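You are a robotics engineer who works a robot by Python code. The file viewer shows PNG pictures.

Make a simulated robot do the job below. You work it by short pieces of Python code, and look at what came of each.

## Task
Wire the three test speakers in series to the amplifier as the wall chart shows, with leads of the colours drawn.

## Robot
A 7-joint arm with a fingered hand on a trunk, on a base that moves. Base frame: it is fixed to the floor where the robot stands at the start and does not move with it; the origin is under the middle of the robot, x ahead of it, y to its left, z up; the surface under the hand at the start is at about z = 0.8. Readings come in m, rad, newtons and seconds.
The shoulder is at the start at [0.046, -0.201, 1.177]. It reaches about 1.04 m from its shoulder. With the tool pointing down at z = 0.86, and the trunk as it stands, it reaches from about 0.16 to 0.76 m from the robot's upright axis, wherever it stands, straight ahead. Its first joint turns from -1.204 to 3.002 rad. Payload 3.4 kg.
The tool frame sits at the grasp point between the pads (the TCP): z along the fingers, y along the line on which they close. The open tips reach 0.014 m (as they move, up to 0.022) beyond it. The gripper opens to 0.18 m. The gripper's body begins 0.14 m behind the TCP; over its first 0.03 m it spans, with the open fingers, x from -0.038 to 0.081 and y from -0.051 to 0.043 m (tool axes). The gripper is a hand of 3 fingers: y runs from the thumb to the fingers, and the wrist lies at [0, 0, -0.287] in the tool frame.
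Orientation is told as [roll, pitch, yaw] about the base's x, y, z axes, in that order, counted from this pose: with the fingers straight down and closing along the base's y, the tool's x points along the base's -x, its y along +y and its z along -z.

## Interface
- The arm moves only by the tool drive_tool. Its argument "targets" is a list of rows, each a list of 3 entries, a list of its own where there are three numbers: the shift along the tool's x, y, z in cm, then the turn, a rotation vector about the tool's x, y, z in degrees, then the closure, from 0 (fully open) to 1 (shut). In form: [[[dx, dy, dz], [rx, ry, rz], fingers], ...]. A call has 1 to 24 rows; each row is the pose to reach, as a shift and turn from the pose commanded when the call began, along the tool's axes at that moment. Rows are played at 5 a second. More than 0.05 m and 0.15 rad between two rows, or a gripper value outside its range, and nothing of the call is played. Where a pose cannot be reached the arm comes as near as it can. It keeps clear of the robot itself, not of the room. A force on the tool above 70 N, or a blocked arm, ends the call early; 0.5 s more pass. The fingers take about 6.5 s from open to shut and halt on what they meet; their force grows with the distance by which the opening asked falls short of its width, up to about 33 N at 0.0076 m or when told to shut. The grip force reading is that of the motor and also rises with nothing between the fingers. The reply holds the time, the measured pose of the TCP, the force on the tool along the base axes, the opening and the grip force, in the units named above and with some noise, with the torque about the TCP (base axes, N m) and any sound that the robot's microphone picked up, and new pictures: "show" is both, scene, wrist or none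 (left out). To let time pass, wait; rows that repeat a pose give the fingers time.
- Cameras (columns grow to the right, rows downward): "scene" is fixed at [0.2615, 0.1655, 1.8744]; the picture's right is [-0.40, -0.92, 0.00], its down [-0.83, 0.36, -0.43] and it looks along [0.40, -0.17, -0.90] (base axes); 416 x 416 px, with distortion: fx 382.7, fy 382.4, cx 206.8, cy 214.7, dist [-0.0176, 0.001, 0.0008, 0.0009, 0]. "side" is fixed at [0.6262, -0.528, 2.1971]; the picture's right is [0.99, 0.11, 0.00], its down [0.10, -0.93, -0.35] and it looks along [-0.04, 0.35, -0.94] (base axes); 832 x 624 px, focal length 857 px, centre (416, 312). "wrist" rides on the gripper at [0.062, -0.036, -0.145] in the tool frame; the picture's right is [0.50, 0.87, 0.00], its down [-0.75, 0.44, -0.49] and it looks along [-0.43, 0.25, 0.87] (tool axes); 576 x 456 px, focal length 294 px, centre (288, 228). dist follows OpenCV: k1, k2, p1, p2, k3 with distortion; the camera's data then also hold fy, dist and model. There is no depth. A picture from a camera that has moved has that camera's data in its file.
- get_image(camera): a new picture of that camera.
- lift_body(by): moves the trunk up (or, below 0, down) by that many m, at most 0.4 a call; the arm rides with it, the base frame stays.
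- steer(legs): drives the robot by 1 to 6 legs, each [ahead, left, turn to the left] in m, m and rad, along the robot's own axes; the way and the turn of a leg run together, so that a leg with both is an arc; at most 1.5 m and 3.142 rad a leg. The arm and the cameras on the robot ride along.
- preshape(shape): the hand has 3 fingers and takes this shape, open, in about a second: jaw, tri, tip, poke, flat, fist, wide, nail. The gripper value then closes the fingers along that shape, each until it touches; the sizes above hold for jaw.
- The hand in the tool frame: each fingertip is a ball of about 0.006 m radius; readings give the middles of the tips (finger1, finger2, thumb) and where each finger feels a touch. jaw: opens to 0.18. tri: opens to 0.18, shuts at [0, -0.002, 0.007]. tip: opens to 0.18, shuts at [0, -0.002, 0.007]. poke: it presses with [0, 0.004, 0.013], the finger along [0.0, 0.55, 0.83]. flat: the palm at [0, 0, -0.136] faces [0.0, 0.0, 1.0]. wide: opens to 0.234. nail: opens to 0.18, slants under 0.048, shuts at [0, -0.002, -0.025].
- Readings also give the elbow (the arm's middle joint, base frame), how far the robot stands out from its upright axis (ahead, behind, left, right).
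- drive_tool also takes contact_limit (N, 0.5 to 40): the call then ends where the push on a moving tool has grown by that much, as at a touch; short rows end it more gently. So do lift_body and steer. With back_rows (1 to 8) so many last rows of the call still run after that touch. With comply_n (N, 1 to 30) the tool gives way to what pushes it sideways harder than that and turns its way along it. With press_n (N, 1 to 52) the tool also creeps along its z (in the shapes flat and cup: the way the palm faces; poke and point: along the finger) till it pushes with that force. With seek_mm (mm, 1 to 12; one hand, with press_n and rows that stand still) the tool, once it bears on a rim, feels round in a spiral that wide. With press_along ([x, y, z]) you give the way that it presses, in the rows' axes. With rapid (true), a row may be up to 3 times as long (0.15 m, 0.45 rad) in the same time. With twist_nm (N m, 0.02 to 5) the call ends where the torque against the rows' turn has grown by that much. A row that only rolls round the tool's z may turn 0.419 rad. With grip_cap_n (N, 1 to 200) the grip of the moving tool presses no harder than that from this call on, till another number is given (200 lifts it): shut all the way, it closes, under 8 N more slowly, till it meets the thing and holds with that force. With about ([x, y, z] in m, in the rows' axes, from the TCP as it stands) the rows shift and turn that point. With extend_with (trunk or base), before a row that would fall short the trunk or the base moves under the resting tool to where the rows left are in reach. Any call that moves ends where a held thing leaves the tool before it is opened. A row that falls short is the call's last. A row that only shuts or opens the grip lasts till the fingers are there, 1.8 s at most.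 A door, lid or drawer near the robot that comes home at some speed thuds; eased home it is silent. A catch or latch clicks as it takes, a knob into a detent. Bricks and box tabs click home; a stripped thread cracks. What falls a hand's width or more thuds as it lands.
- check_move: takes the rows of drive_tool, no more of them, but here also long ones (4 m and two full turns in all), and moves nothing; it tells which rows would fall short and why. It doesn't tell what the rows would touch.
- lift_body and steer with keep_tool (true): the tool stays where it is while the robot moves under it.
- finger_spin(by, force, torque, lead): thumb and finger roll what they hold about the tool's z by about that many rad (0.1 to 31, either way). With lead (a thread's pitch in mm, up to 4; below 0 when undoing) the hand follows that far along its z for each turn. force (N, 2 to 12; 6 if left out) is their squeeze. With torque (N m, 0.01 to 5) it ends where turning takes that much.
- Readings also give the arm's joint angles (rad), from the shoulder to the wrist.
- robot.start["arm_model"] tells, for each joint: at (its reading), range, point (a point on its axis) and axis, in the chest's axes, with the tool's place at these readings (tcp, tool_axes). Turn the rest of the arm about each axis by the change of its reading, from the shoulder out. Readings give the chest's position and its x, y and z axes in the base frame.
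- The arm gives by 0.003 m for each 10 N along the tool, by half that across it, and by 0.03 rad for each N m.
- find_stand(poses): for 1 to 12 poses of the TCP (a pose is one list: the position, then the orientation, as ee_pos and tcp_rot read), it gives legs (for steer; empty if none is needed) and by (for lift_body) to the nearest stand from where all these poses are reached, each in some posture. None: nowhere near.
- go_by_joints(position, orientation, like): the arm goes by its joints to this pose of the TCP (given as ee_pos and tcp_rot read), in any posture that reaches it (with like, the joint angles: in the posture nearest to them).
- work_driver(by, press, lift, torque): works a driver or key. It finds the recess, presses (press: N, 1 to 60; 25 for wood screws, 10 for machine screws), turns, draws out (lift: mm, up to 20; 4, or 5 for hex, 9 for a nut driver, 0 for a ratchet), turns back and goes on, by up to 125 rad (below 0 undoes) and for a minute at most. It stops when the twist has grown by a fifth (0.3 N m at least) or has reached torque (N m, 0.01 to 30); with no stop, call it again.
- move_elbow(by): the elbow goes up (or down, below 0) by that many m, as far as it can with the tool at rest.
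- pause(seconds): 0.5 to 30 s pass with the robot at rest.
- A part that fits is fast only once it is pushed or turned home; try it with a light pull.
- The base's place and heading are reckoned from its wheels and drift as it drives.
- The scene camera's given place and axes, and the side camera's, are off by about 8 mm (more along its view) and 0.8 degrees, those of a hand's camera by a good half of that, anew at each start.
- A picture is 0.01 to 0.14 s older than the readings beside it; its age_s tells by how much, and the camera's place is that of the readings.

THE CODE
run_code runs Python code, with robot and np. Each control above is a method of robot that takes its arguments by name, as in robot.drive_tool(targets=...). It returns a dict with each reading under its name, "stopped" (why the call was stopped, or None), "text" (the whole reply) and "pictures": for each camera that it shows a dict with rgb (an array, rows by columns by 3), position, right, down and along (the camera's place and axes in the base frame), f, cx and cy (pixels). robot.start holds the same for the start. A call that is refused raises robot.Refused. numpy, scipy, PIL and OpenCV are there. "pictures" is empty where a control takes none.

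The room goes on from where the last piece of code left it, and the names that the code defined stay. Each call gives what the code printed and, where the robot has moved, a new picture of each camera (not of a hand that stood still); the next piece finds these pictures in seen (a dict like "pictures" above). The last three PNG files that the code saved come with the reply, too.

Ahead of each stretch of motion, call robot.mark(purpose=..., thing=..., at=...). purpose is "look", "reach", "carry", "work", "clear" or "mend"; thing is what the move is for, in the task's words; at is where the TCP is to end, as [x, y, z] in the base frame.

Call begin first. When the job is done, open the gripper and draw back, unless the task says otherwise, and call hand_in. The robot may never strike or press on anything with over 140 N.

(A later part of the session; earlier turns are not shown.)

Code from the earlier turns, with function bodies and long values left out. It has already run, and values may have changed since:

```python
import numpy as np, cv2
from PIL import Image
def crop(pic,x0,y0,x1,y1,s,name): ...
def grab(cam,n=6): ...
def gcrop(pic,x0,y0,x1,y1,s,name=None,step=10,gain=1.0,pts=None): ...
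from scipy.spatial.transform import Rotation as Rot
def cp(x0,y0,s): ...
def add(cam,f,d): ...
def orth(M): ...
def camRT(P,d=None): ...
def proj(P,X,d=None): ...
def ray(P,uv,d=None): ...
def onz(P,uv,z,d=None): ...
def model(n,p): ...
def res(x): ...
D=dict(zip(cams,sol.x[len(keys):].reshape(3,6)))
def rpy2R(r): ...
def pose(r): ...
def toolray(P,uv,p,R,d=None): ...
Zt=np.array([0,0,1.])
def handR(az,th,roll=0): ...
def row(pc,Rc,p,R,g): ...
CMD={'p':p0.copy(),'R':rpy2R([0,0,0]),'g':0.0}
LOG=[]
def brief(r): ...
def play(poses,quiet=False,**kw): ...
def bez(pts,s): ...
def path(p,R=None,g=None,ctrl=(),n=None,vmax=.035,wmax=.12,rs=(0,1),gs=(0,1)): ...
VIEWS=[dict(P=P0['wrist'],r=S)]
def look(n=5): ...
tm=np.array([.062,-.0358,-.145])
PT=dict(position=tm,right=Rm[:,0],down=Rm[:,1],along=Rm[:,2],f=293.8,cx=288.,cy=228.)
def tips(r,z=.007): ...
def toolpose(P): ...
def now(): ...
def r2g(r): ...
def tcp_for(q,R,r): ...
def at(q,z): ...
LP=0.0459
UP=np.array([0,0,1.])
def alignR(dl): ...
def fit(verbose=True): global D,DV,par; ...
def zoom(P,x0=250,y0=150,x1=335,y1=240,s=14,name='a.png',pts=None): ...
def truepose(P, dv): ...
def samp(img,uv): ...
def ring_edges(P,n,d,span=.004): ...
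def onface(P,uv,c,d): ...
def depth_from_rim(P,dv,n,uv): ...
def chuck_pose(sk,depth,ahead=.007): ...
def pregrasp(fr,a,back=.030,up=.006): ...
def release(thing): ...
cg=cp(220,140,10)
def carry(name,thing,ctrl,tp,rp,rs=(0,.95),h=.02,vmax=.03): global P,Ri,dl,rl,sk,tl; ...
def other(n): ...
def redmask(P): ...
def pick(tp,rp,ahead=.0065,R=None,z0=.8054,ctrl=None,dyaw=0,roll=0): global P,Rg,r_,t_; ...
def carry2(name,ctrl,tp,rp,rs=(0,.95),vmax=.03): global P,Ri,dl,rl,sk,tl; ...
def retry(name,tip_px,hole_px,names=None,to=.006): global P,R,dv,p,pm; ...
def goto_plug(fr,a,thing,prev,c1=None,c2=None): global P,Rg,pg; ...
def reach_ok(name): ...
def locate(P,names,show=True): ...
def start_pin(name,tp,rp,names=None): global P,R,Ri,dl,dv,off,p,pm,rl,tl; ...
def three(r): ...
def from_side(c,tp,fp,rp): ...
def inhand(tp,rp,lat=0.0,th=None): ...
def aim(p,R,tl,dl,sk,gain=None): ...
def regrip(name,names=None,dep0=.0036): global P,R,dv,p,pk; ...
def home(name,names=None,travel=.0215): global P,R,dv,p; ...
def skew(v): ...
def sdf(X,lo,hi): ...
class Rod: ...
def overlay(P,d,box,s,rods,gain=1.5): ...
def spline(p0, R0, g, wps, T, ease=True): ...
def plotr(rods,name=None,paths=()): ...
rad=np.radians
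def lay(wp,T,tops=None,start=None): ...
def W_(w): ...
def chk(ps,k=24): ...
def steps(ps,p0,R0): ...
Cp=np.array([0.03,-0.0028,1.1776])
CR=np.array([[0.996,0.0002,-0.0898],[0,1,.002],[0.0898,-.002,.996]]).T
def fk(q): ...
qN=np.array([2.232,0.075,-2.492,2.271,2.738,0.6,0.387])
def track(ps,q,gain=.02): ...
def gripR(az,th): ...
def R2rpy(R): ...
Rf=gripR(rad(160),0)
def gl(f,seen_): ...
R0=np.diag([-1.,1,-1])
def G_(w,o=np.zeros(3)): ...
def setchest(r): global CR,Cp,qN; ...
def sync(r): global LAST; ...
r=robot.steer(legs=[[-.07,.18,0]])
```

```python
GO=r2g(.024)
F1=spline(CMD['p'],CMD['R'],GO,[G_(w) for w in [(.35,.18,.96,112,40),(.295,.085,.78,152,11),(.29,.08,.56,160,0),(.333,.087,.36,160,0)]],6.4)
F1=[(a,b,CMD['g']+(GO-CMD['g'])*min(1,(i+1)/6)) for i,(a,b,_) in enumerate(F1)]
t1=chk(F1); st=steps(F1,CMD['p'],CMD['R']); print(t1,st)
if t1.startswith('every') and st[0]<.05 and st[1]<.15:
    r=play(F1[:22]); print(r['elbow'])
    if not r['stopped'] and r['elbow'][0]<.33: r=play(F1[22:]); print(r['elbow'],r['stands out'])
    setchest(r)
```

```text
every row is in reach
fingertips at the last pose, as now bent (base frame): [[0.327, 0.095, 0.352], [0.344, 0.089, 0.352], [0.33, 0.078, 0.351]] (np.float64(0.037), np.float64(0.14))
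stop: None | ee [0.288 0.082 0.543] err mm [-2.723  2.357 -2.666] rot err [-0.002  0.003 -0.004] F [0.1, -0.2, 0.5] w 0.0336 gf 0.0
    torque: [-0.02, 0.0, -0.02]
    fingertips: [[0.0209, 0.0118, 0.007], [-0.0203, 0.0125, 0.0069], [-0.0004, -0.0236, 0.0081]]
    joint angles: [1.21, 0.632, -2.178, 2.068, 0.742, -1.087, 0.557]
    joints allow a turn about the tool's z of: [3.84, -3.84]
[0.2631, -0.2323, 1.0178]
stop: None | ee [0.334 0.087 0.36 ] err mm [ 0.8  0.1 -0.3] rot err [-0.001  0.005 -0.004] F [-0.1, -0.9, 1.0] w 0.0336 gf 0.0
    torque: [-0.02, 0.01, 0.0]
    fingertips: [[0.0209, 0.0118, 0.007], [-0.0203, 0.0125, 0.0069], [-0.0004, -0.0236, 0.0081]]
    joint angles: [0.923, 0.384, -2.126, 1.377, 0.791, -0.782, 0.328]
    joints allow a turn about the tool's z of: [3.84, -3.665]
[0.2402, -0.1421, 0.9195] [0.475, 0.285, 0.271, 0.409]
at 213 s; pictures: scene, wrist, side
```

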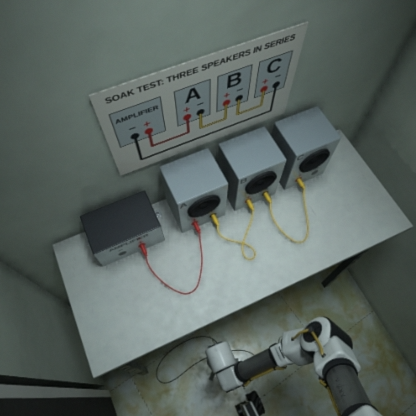

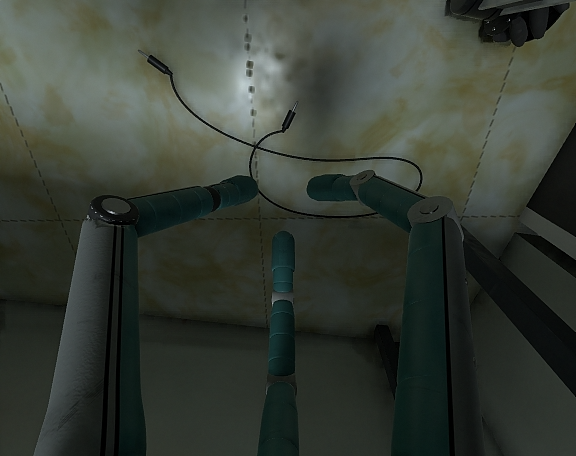

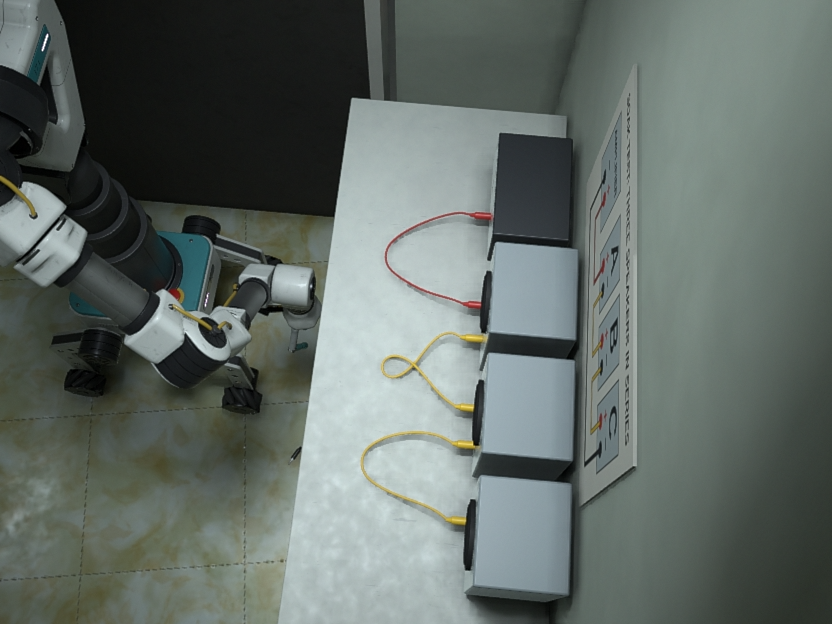

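```python
Ph=look(8); gcrop(Ph,235,90,315,170,12,'b.png',step=10,gain=2.2)
r=robot.lift_body(by=-.27); sync(r)
P=look(8); gcrop(P,220,110,340,230,9,'a.png',step=10,gain=2.2)
```

```text
clock: 216.8
ee_pos: [0.334, 0.0875, 0.0909]
tcp_rot: [-0.003, -0.004, -0.352]
contact_force: [-0.5, 0.6, 0.7]
torque: [0.0, 0.01, 0.0]
gripper_width: 0.0336
gripper_force: 0.0
shape: jaw
fingertips: [[0.0209, 0.0118, 0.007], [-0.0203, 0.0125, 0.0069], [-0.0004, -0.0236, 0.0081]]
joint angles: [0.75, 0.529, -1.421, 1.614, 0.288, -1.14, 0.093]
elbow: [0.1783, -0.1904, 0.5568]
trunk travel left (down, up): [-0.014, 0.528]
robot x, y, heading: [-0.0697, 0.174, -0.002]
stands out: [0.582, 0.284, 0.271, 0.445]
chest position: [0.0946, 0.1754, 0.9074]
chest axes: [[0.8462, 0.0023, -0.5329], [-0.0006, 1.0, 0.0034], [0.5329, -0.0026, 0.8462]]
at 217 s; pictures: scene, wrist, side, b.png, a.png
```

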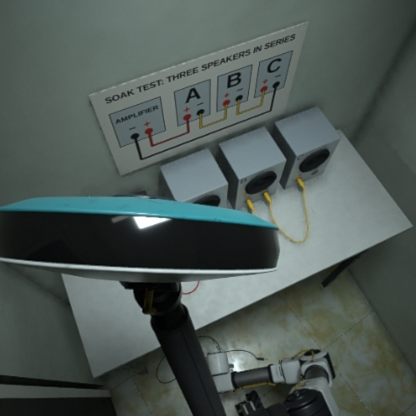

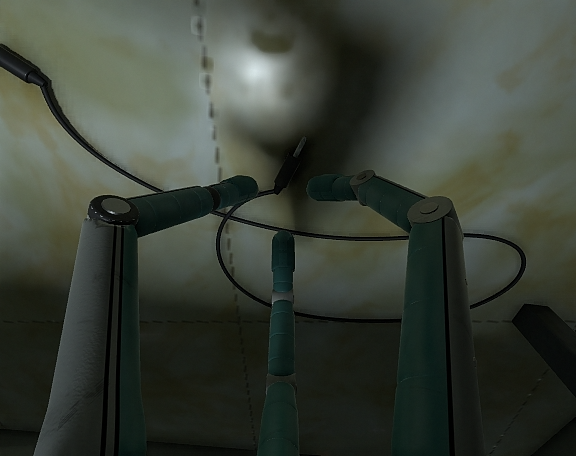

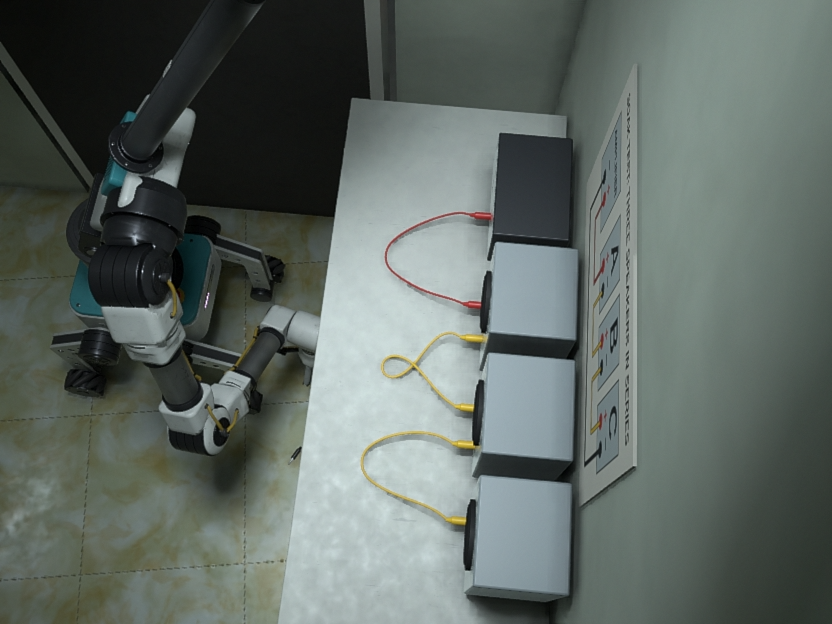

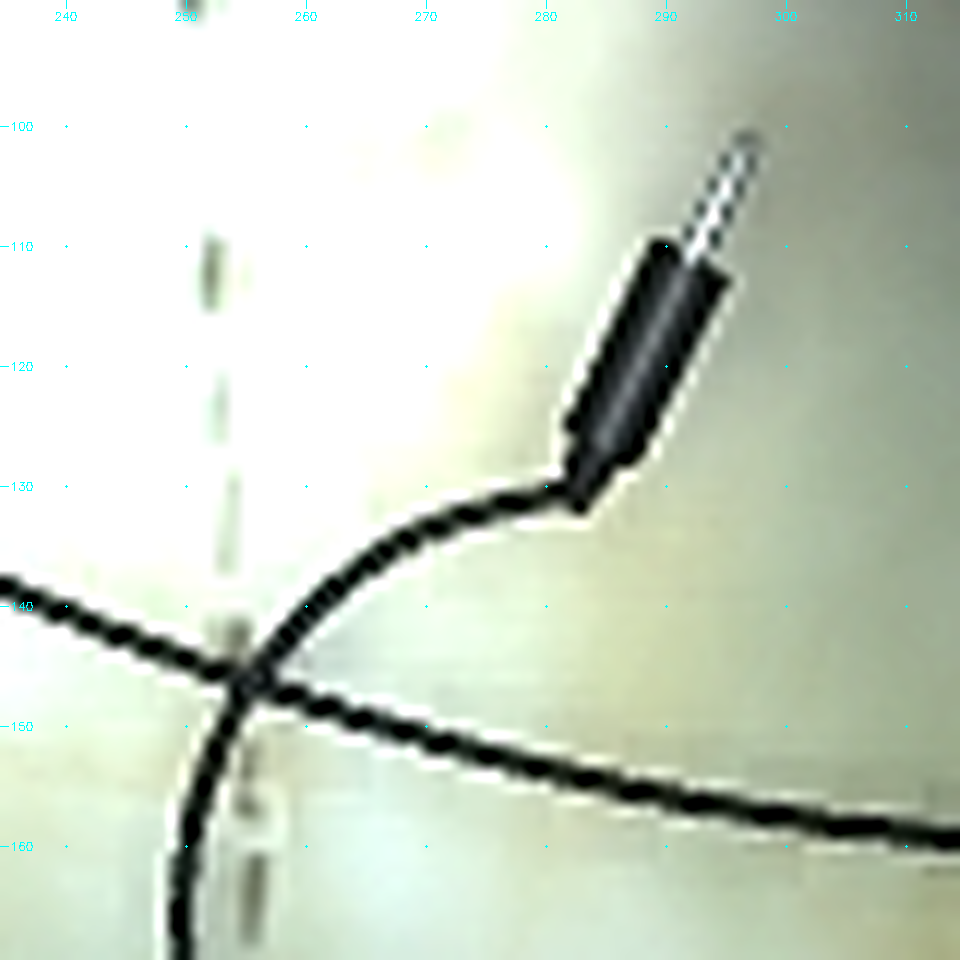

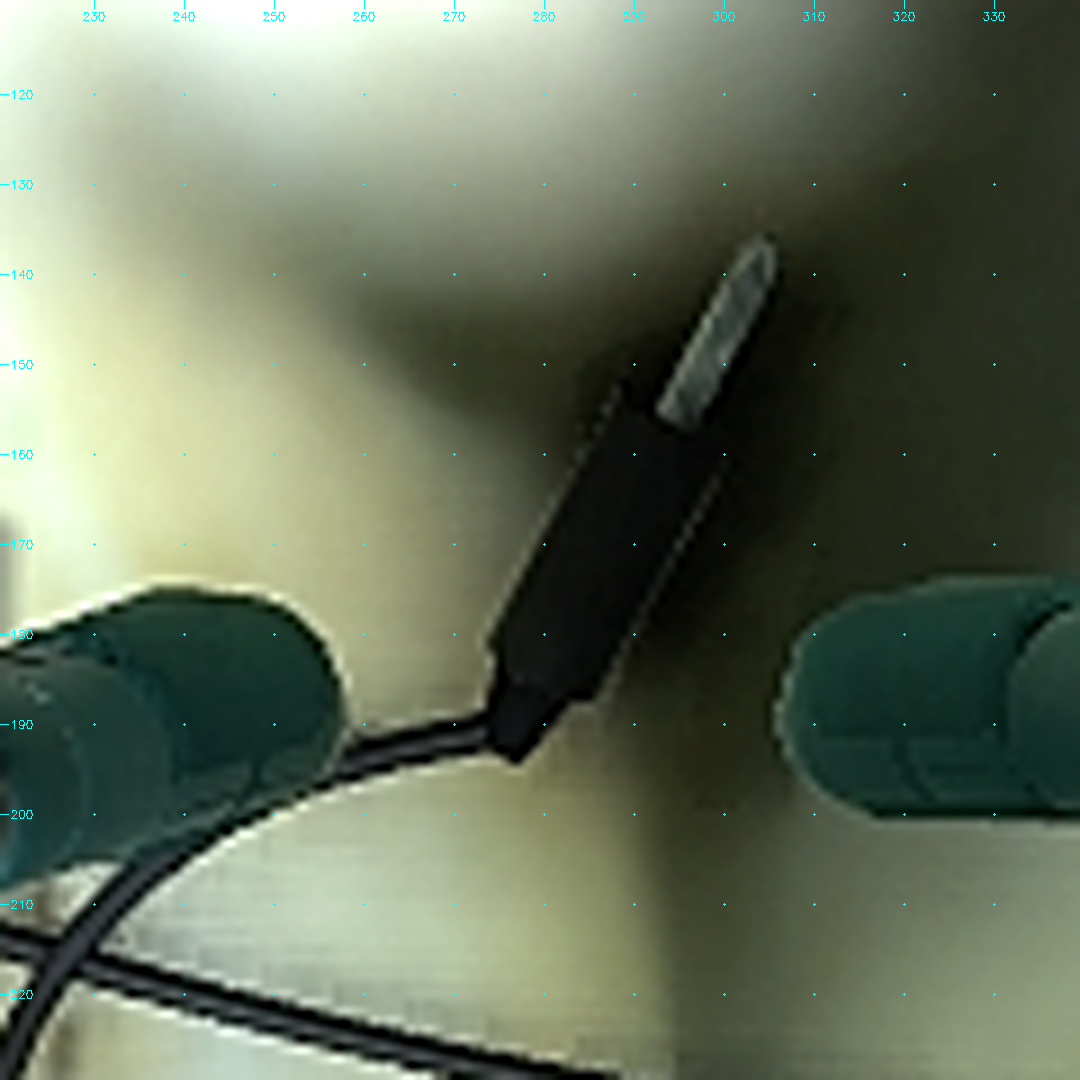

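```python
ca,cb=cp(220,110,9),cp(235,90,12)
for ua,ub in [((768,238),(752,130)),((678,420),(692,262)),((540,675),(602,445))]:
    t1,v1=ray(P,ca(*ua),D['wrist']); t2,v2=ray(Ph,cb(*ub),D['wrist']); s=np.linalg.lstsq(np.c_[v1,-v2],t2-t1,rcond=None)[0]
    print(np.round(onz(P,ca(*ua),.006,D['wrist'])*1e3,1),np.round(onz(Ph,cb(*ub),.006,D['wrist'])*1e3,1),np.round((t1+s[0]*v1)*1e3,1))
t_,r_=onz(P,ca(768,238),.006,D['wrist']),onz(P,ca(540,675),.006,D['wrist']); print(np.linalg.norm(t_-r_),np.degrees(np.arctan2(*(t_-r_)[1::-1])))
print('width',np.linalg.norm(onz(P,ca(556,515),.006,D['wrist'])-onz(P,ca(664,573),.006,D['wrist'])))
print(toolpose(P)[0]*1e3,CMD['p']*1e3)
```

```text
[303.2  98.5   6. ] [303.6  97.8   6. ] [303.4  98.6   5. ]
[320.6  93.5   6. ] [321.2  92.7   6. ] [321.4  93.7   3.1]
[347.2  84.8   6. ] [346.8  84.4   6. ] [346.4  84.8   8.2]
0.04609318622031534 162.7640854545647
width 0.011585499808687756
[331.838  86.794  89.127] [334.   87.5  90.9]
at 217 s; pictures: none, as the robot has not moved
```

```python
a_=np.arctan2(*(t_-r_)[1::-1]); f_=np.array([np.cos(a_),np.sin(a_),0]); Rg=gripR(a_,0)
ctr=(t_+r_)/2+(.0143-LP/2)*f_; e=ctr-Rg@np.array([0,-.004,.007])+.5*(CMD['p']-toolpose(P)[0])
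r=play(path(e+.017*UP,Rg,GO,vmax=.015))
P=look(8); gcrop(P,220,140,340,260,9,'a.png',step=10,gain=2.5)
print(toolpose(P)[0]*1e3,CMD['p']*1e3)
```

```text
stop: None | ee [0.334 0.094 0.028] err mm [-1.362  0.328 -2.586] rot err [0.008 0.002 0.002] F [-0.4, -0.9, 0.2] w 0.0336 gf 0.0
    torque: [-0.03, 0.0, -0.01]
    fingertips: [[0.0209, 0.0118, 0.007], [-0.0203, 0.0125, 0.0069], [-0.0004, -0.0236, 0.0081]]
    joint angles: [0.756, 0.424, -1.445, 1.358, 0.297, -0.974, 0.014]
    joints allow a turn about the tool's z of: [3.665, -3.84]
[334.106  92.908  28.134] [335.762  93.272  30.886]
at 219 s; pictures: scene, wrist, side, a.png
```

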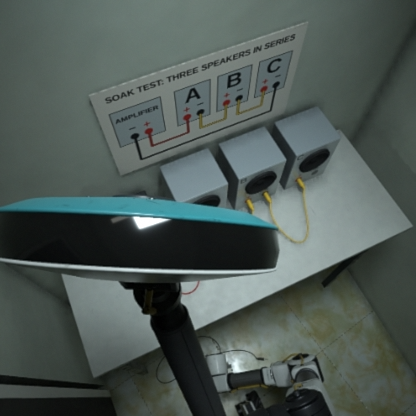

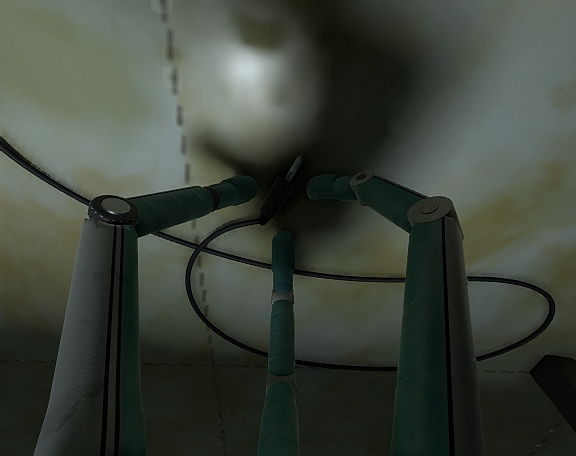

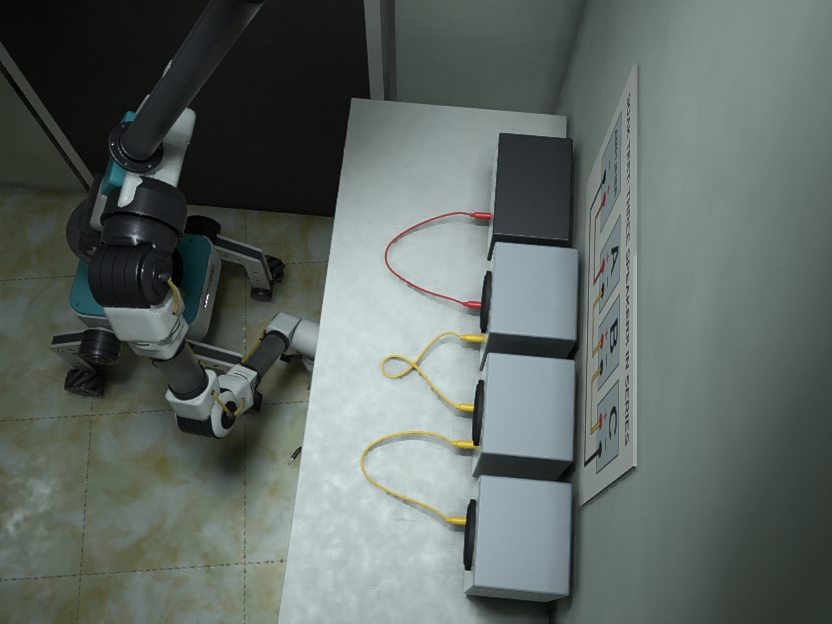

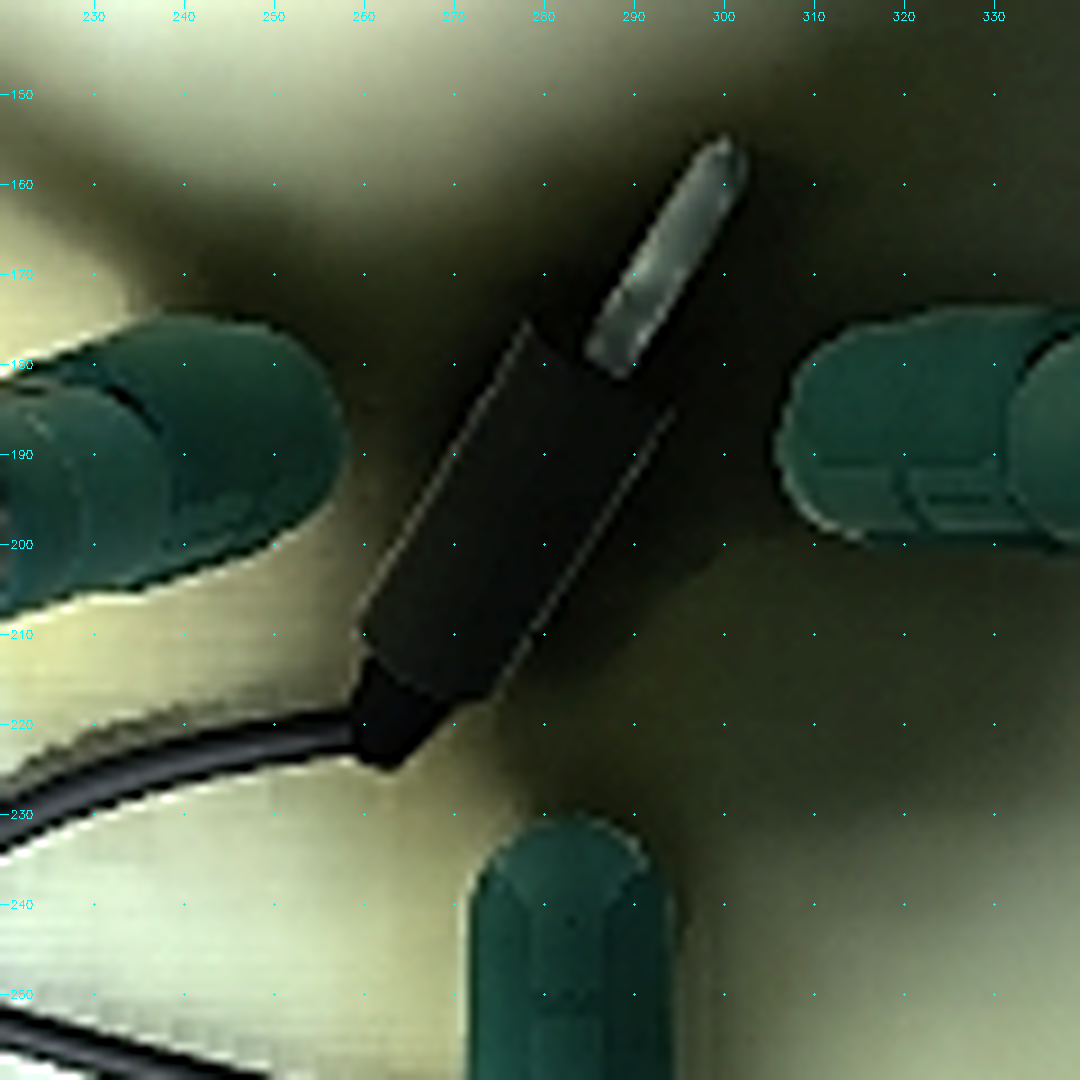

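```python
ptp,Rtp=toolpose(P)
Q_=np.array([onz(P,cg(*u),.006,D['wrist']) for u in [(532,322),(670,408),(360,632),(488,698),(732,140)]]); print((Q_-ptp)@Rtp*1e3, Q_[:4].mean(0)*1e3,ctr*1e3)
tips=np.array([[.866*.024,.012,.007],[-.866*.024,.012,.007],[0,-.024,.007]])
c=gcrop(P,220,140,340,260,9,step=0,gain=2.5)
for tp in tips:
    u=proj(PT,tp,D['wrist']); rr=.006/np.linalg.norm(tp-tm)*293.8
    cv2.circle(c,tuple(int(v) for v in (u-[220,140]+.5)*9),int(rr*9),(255,0,255),1)
Image.fromarray(c).save('a.png')
print(Rot.from_matrix(Rtp@CMD['R'].T).as_rotvec())
```

```text
[[ 12.036 -14.273  22.1  ]
 [ 11.348  -3.866  22.165]
 [-12.557 -14.119  21.98 ]
 [-12.686  -4.402  22.043]
 [ 28.27   -9.078  22.215]] [331.781  84.186   6.   ] [333.496  89.098   6.   ]
[0.008 0.003 0.001]
at 219 s; pictures: a.png
```

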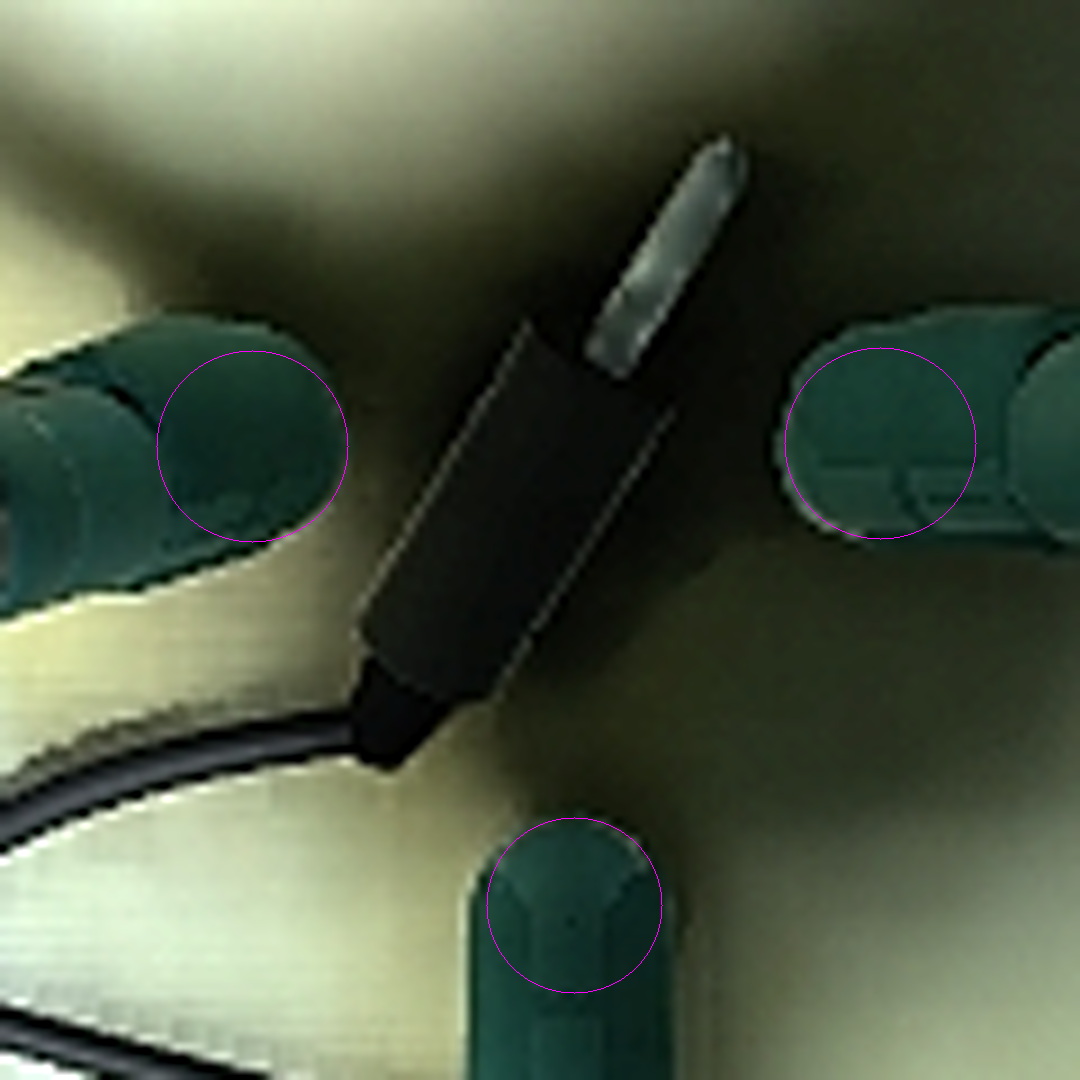

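```python
c9=cp(220,140,9)
Q_=np.array([onz(P,c9(*u),.006,D['wrist']) for u in [(532,322),(670,408),(360,632),(488,698),(732,140)]]); print((Q_-ptp)@Rtp*1e3, Q_[:4].mean(0)*1e3,ctr*1e3)
```

```text
[[ 11.805  -9.888  22.128]
 [ 11.03    1.846  22.202]
 [-15.894  -9.435  21.994]
 [-16.087   1.587  22.066]
 [ 29.901  -4.249  22.255]] [335.055  88.609   6.   ] [333.496  89.098   6.   ]
at 219 s; pictures: none, as the robot has not moved
```

```python
Rg2=Rot.from_rotvec([-.006,-.002,0]).as_matrix()@CMD['R']
e=CMD['p']+CMD['R']@np.array([-.002,0,.0147])
r=play(path(e,Rg2,r2g(.0195),vmax=.005),contact_limit=4)
r=play([(CMD['p'],CMD['R'],g) for g in (r2g(.0195),r2g(.0195),r2g(.017),r2g(.015),r2g(.012),r2g(.009),1,1,1)],press_n=2.5,grip_cap_n=7)
P=look(8); gcrop(P,230,150,330,250,10,'a.png',step=10,gain=2.5)
```

```text
stop: None | ee [0.337 0.093 0.014] err mm [-0.572  0.621 -1.786] rot err [ 0.006 -0.     0.001] F [0.1, -1.1, 1.6] w 0.0252 gf 0.0
    torque: [-0.03, -0.02, 0.0]
    fingertips: [[0.0176, 0.0098, 0.0069], [-0.0161, 0.0088, 0.0071], [-0.0001, -0.0187, 0.0071]]
    touch: [-, -, [0.0012, -0.0208, 0.0154]]
    joint angles: [0.756, 0.391, -1.447, 1.283, 0.293, -0.942, 0.007]
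    joints allow a turn about the tool's z of: [4.189, -3.84]
stop: None | ee [0.337 0.091 0.014] err mm [-1.072 -1.279 -2.286] rot err [ 0.003 -0.002 -0.   ] F [-0.9, 0.0, 1.7] w 0.0199 gf 7.4
    mean force: [-0.24, 0.01, 2.12]
    torque: [0.01, 0.03, -0.01]
    fingertips: [[0.0071, 0.0064, 0.0041], [-0.0066, 0.0054, 0.0054], [0.0003, -0.0135, 0.0053]]
    touch: [[0.0068, 0.002, 0.0063], [-0.0065, 0.0019, 0.0065], [-0.0005, -0.0097, 0.007]]
    joint angles: [0.756, 0.389, -1.447, 1.278, 0.293, -0.941, 0.005]
    joints allow a turn about the tool's z of: [4.189, -3.84]
at 223 s; pictures: scene, wrist, side, a.png
```

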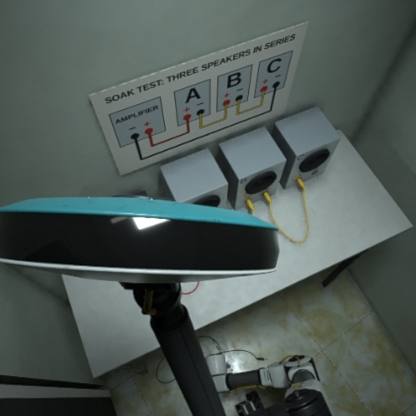

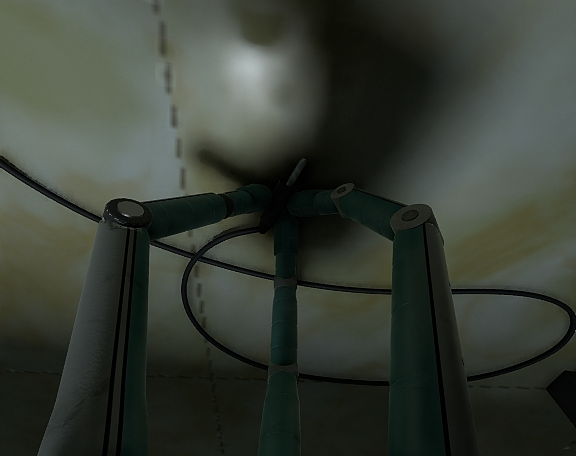

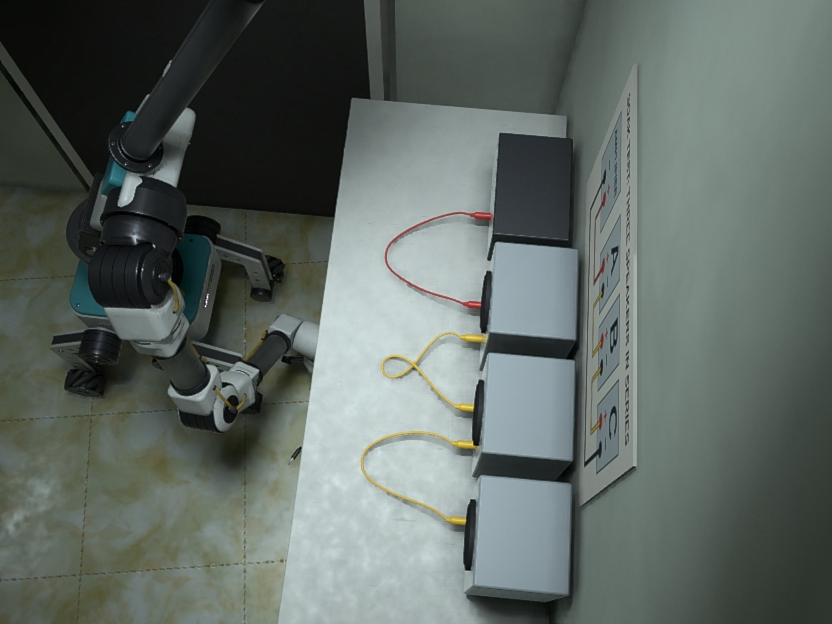

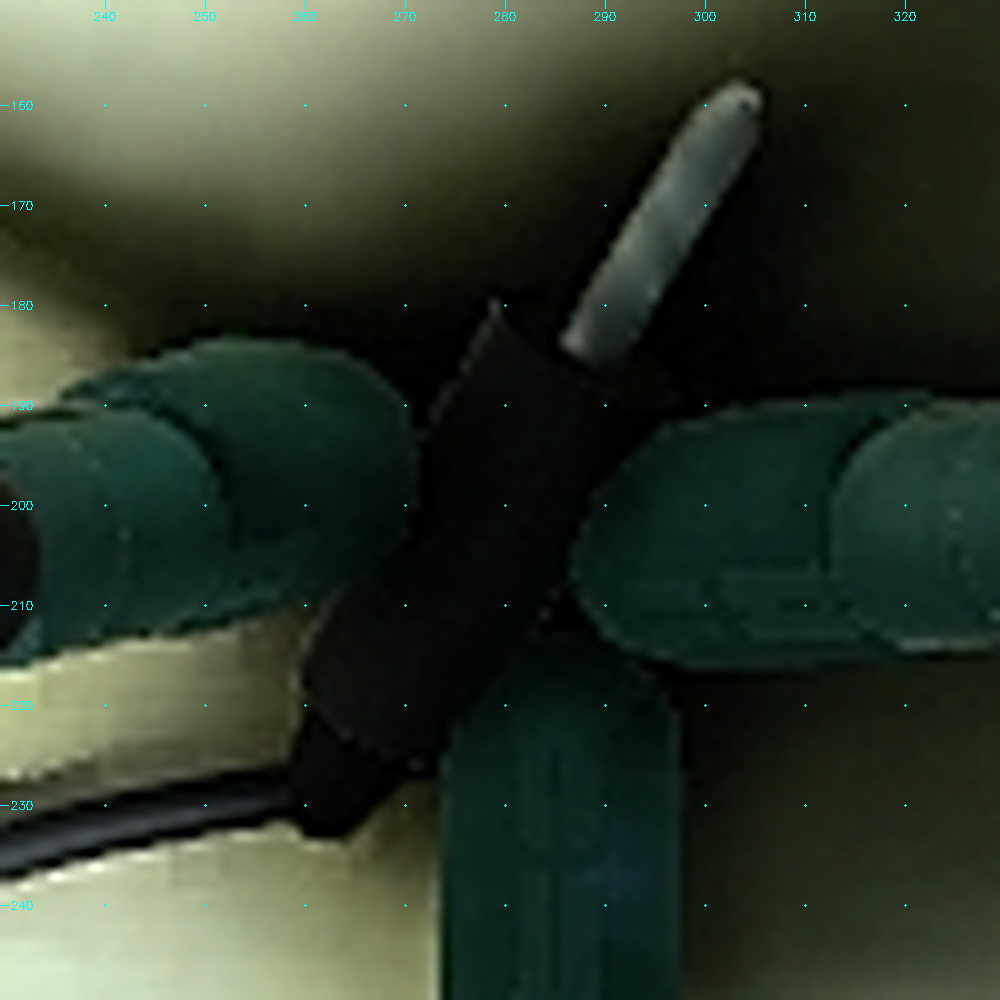

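```python
r=play([(CMD['p'],CMD['R'],r2g(.0185))]*9,press_n=9)
```

```text
stop: None | ee [0.338 0.094 0.014] err mm [0.9 2.2 0. ] rot err [ 0.004 -0.002  0.001] F [-0.7, 0.2, 3.5] w 0.0245 gf 0.1
    mean force: [0.0, 0.21, 3.33]
    torque: [0.04, 0.01, 0.01]
    fingertips: [[0.0159, 0.0085, 0.0072], [-0.0154, 0.009, 0.0078], [-0.0002, -0.0203, 0.0063]]
    touch: [[0.0164, 0.0076, 0.0141], [-0.0164, 0.0098, 0.0154], [0.0006, -0.0193, 0.0151]]
    joint angles: [0.756, 0.391, -1.447, 1.281, 0.293, -0.941, 0.005]
    joints allow a turn about the tool's z of: [4.189, -3.84]
at 226 s; pictures: scene, wrist, side
```

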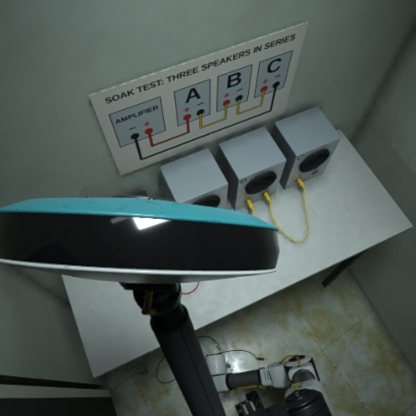

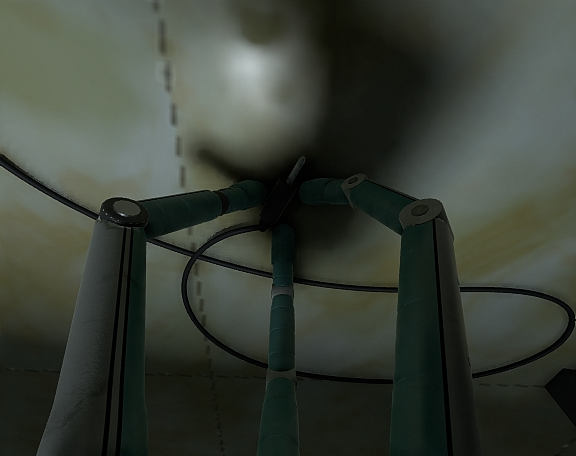

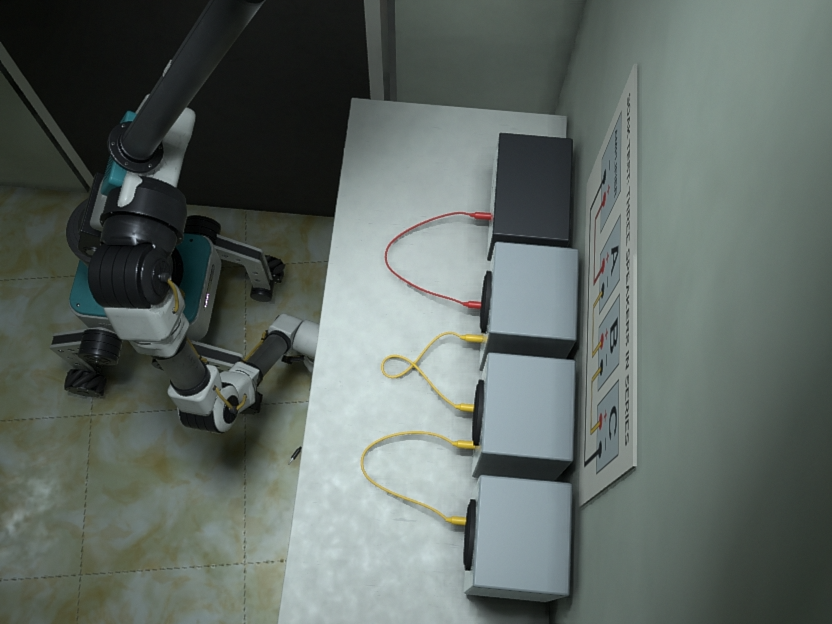

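```python
Pg=VIEWS[-1]['P']; P=look(8)
Image.fromarray(np.hstack([gcrop(Pg,245,150,320,245,9,step=10,gain=3.5),gcrop(P,245,150,320,245,9,step=10,gain=3.5)])).save('a.png')
inw=-np.array([[.866,.5,0],[-.866,.5,0],[0,-1,0]]); rows_=[]
for c_,r_l in LOG:
    if r_l.get('touch'):
        for i,tc in enumerate(r_l['touch']):
            if tc is not None:
                d=np.array(tc)-r_l['fingertips'][i]; rows_.append([i,d@inw[i]*1e3,d@np.cross(Zt,inw[i])*1e3,d[2]*1e3,r_l['gripper_force'],sum(x is not None for x in r_l['touch'])])
rows_=np.array(rows_)
for lab,m in [('chuck',(rows_[:,5]==3)&(rows_[:,4]>9)),('pinch',(rows_[:,5]==2)&(rows_[:,4]>1.5)),('floor',rows_[:,4]<.5),('now',(rows_[:,4]==7.4))]:
    for i in range(3):
        u=m&(rows_[:,0]==i)
        if u.any(): print(lab,i,u.sum(),np.median(rows_[u,1:4],0),rows_[u,1:4].std(0))
```

```text
chuck 0 21 [2.822 0.179 2.7  ] [0.95  0.632 0.95 ]
chuck 1 21 [ 3.821 -0.509 -0.7  ] [0.631 0.775 0.674]
chuck 2 21 [ 3.4  0.7 -0.9] [0.707 0.704 0.725]
pinch 1 33 [ 3.549 -3.101  0.3  ] [0.757 0.515 0.8  ]
pinch 2 33 [3.6 2.9 0.7] [1.265 0.665 1.892]
floor 0 1 [0.017 1.029 6.9  ] [0. 0. 0.]
floor 1 1 [-1.266  0.193  7.6  ] [0. 0. 0.]
floor 2 4 [-1.45  1.6   8.2 ] [1.19  2.689 1.07 ]
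now 0 1 [2.46 3.66 2.2 ] [0. 0. 0.]
now 1 1 [ 1.837 -2.981  1.1  ] [0. 0. 0.]
now 2 1 [3.8 0.8 1.7] [0. 0. 0.]
at 226 s; pictures: a.png
```

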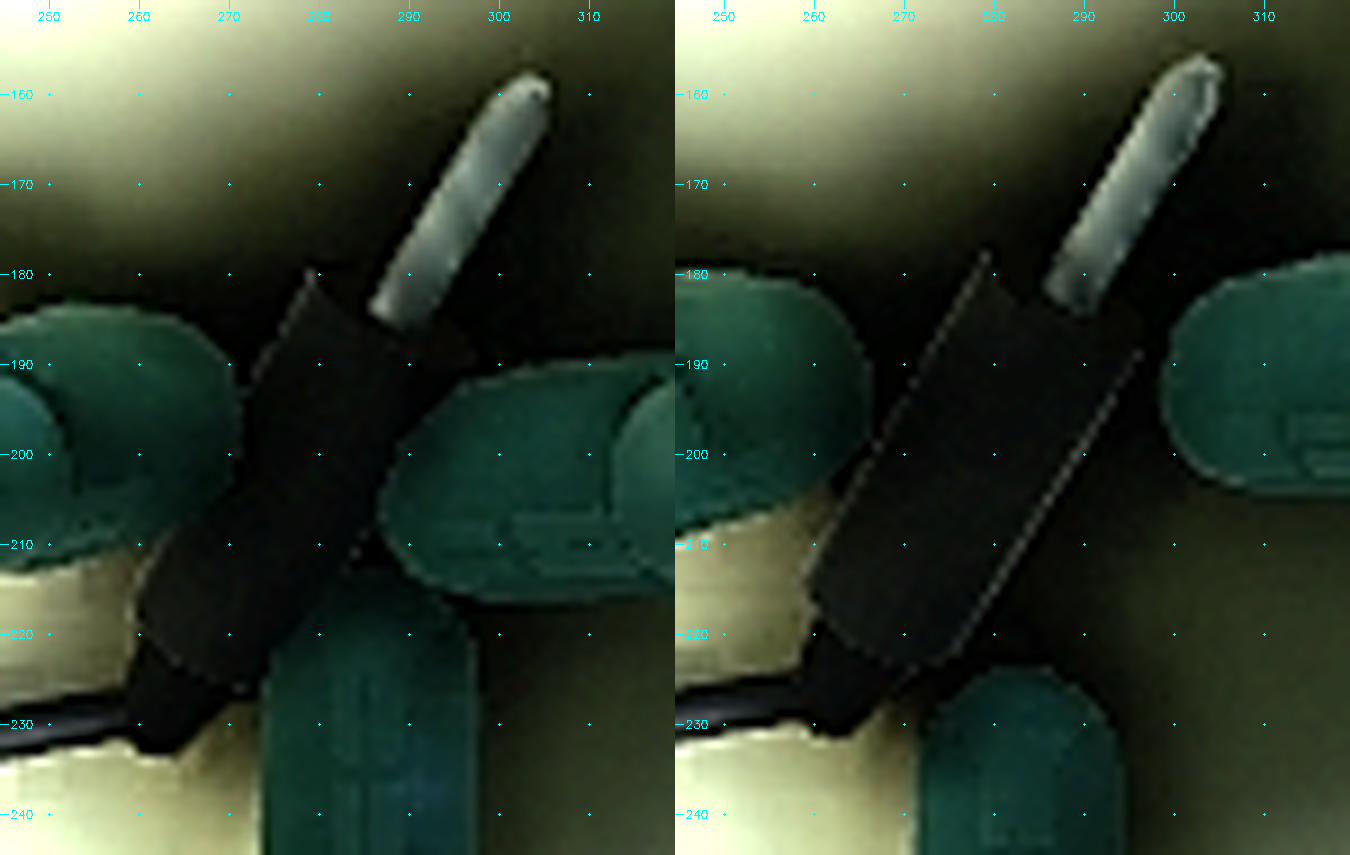

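```python
r=play([(CMD['p'],CMD['R'],g) for g in (r2g(.0155),r2g(.012),r2g(.009),1,1,1)],press_n=3.5,grip_cap_n=15)
if three(r):
    pc=CMD['p'].copy(); r=play([(pc+[0,0,z],CMD['R'],1.) for z in (.002,.006,.013,.021,.029,.035)])
P=look(8); Image.fromarray(np.hstack([gcrop(Pg,245,150,320,245,9,step=10,gain=3.5),gcrop(P,245,150,320,245,9,step=10,gain=3.5)])).save('a.png')
```

```text
stop: None | ee [0.337 0.093 0.013] err mm [-0.6 -0.9 -1. ] rot err [ 0.004 -0.001 -0.002] F [-1.1, -0.3, 3.8] w 0.0168 gf 14.6
    mean force: [-0.44, -0.86, 4.21]
    torque: [-0.02, 0.0, 0.0]
    fingertips: [[0.0035, 0.0059, 0.0044], [-0.0036, 0.0061, 0.004], [0.0004, -0.0136, 0.006]]
    touch: [[0.0036, 0.0034, 0.0049], [-0.0021, 0.0035, 0.0045], [0.0003, -0.0097, 0.0058]]
    joint angles: [0.756, 0.389, -1.447, 1.276, 0.293, -0.939, 0.005]
    joints allow a turn about the tool's z of: [4.189, -3.84]
stop: None | ee [0.339 0.092 0.047] err mm [ 1.6 -1.  -0.8] rot err [ 0.006 -0.001 -0.001] F [0.1, 0.1, -0.4] w 0.0165 gf 14.9
    torque: [0.0, 0.02, -0.01]
    fingertips: [[0.0035, 0.0059, 0.0044], [-0.0036, 0.0061, 0.004], [-0.0001, -0.0131, 0.0059]]
    touch: [[0.003, 0.0032, 0.0049], [-0.0027, 0.0029, 0.0054], [-0.0005, -0.0098, 0.0061]]
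    joint angles: [0.75, 0.452, -1.428, 1.435, 0.286, -1.033, 0.017]
    joints allow a turn about the tool's z of: [3.665, -3.84]
at 230 s; pictures: scene, wrist, side, a.png
```

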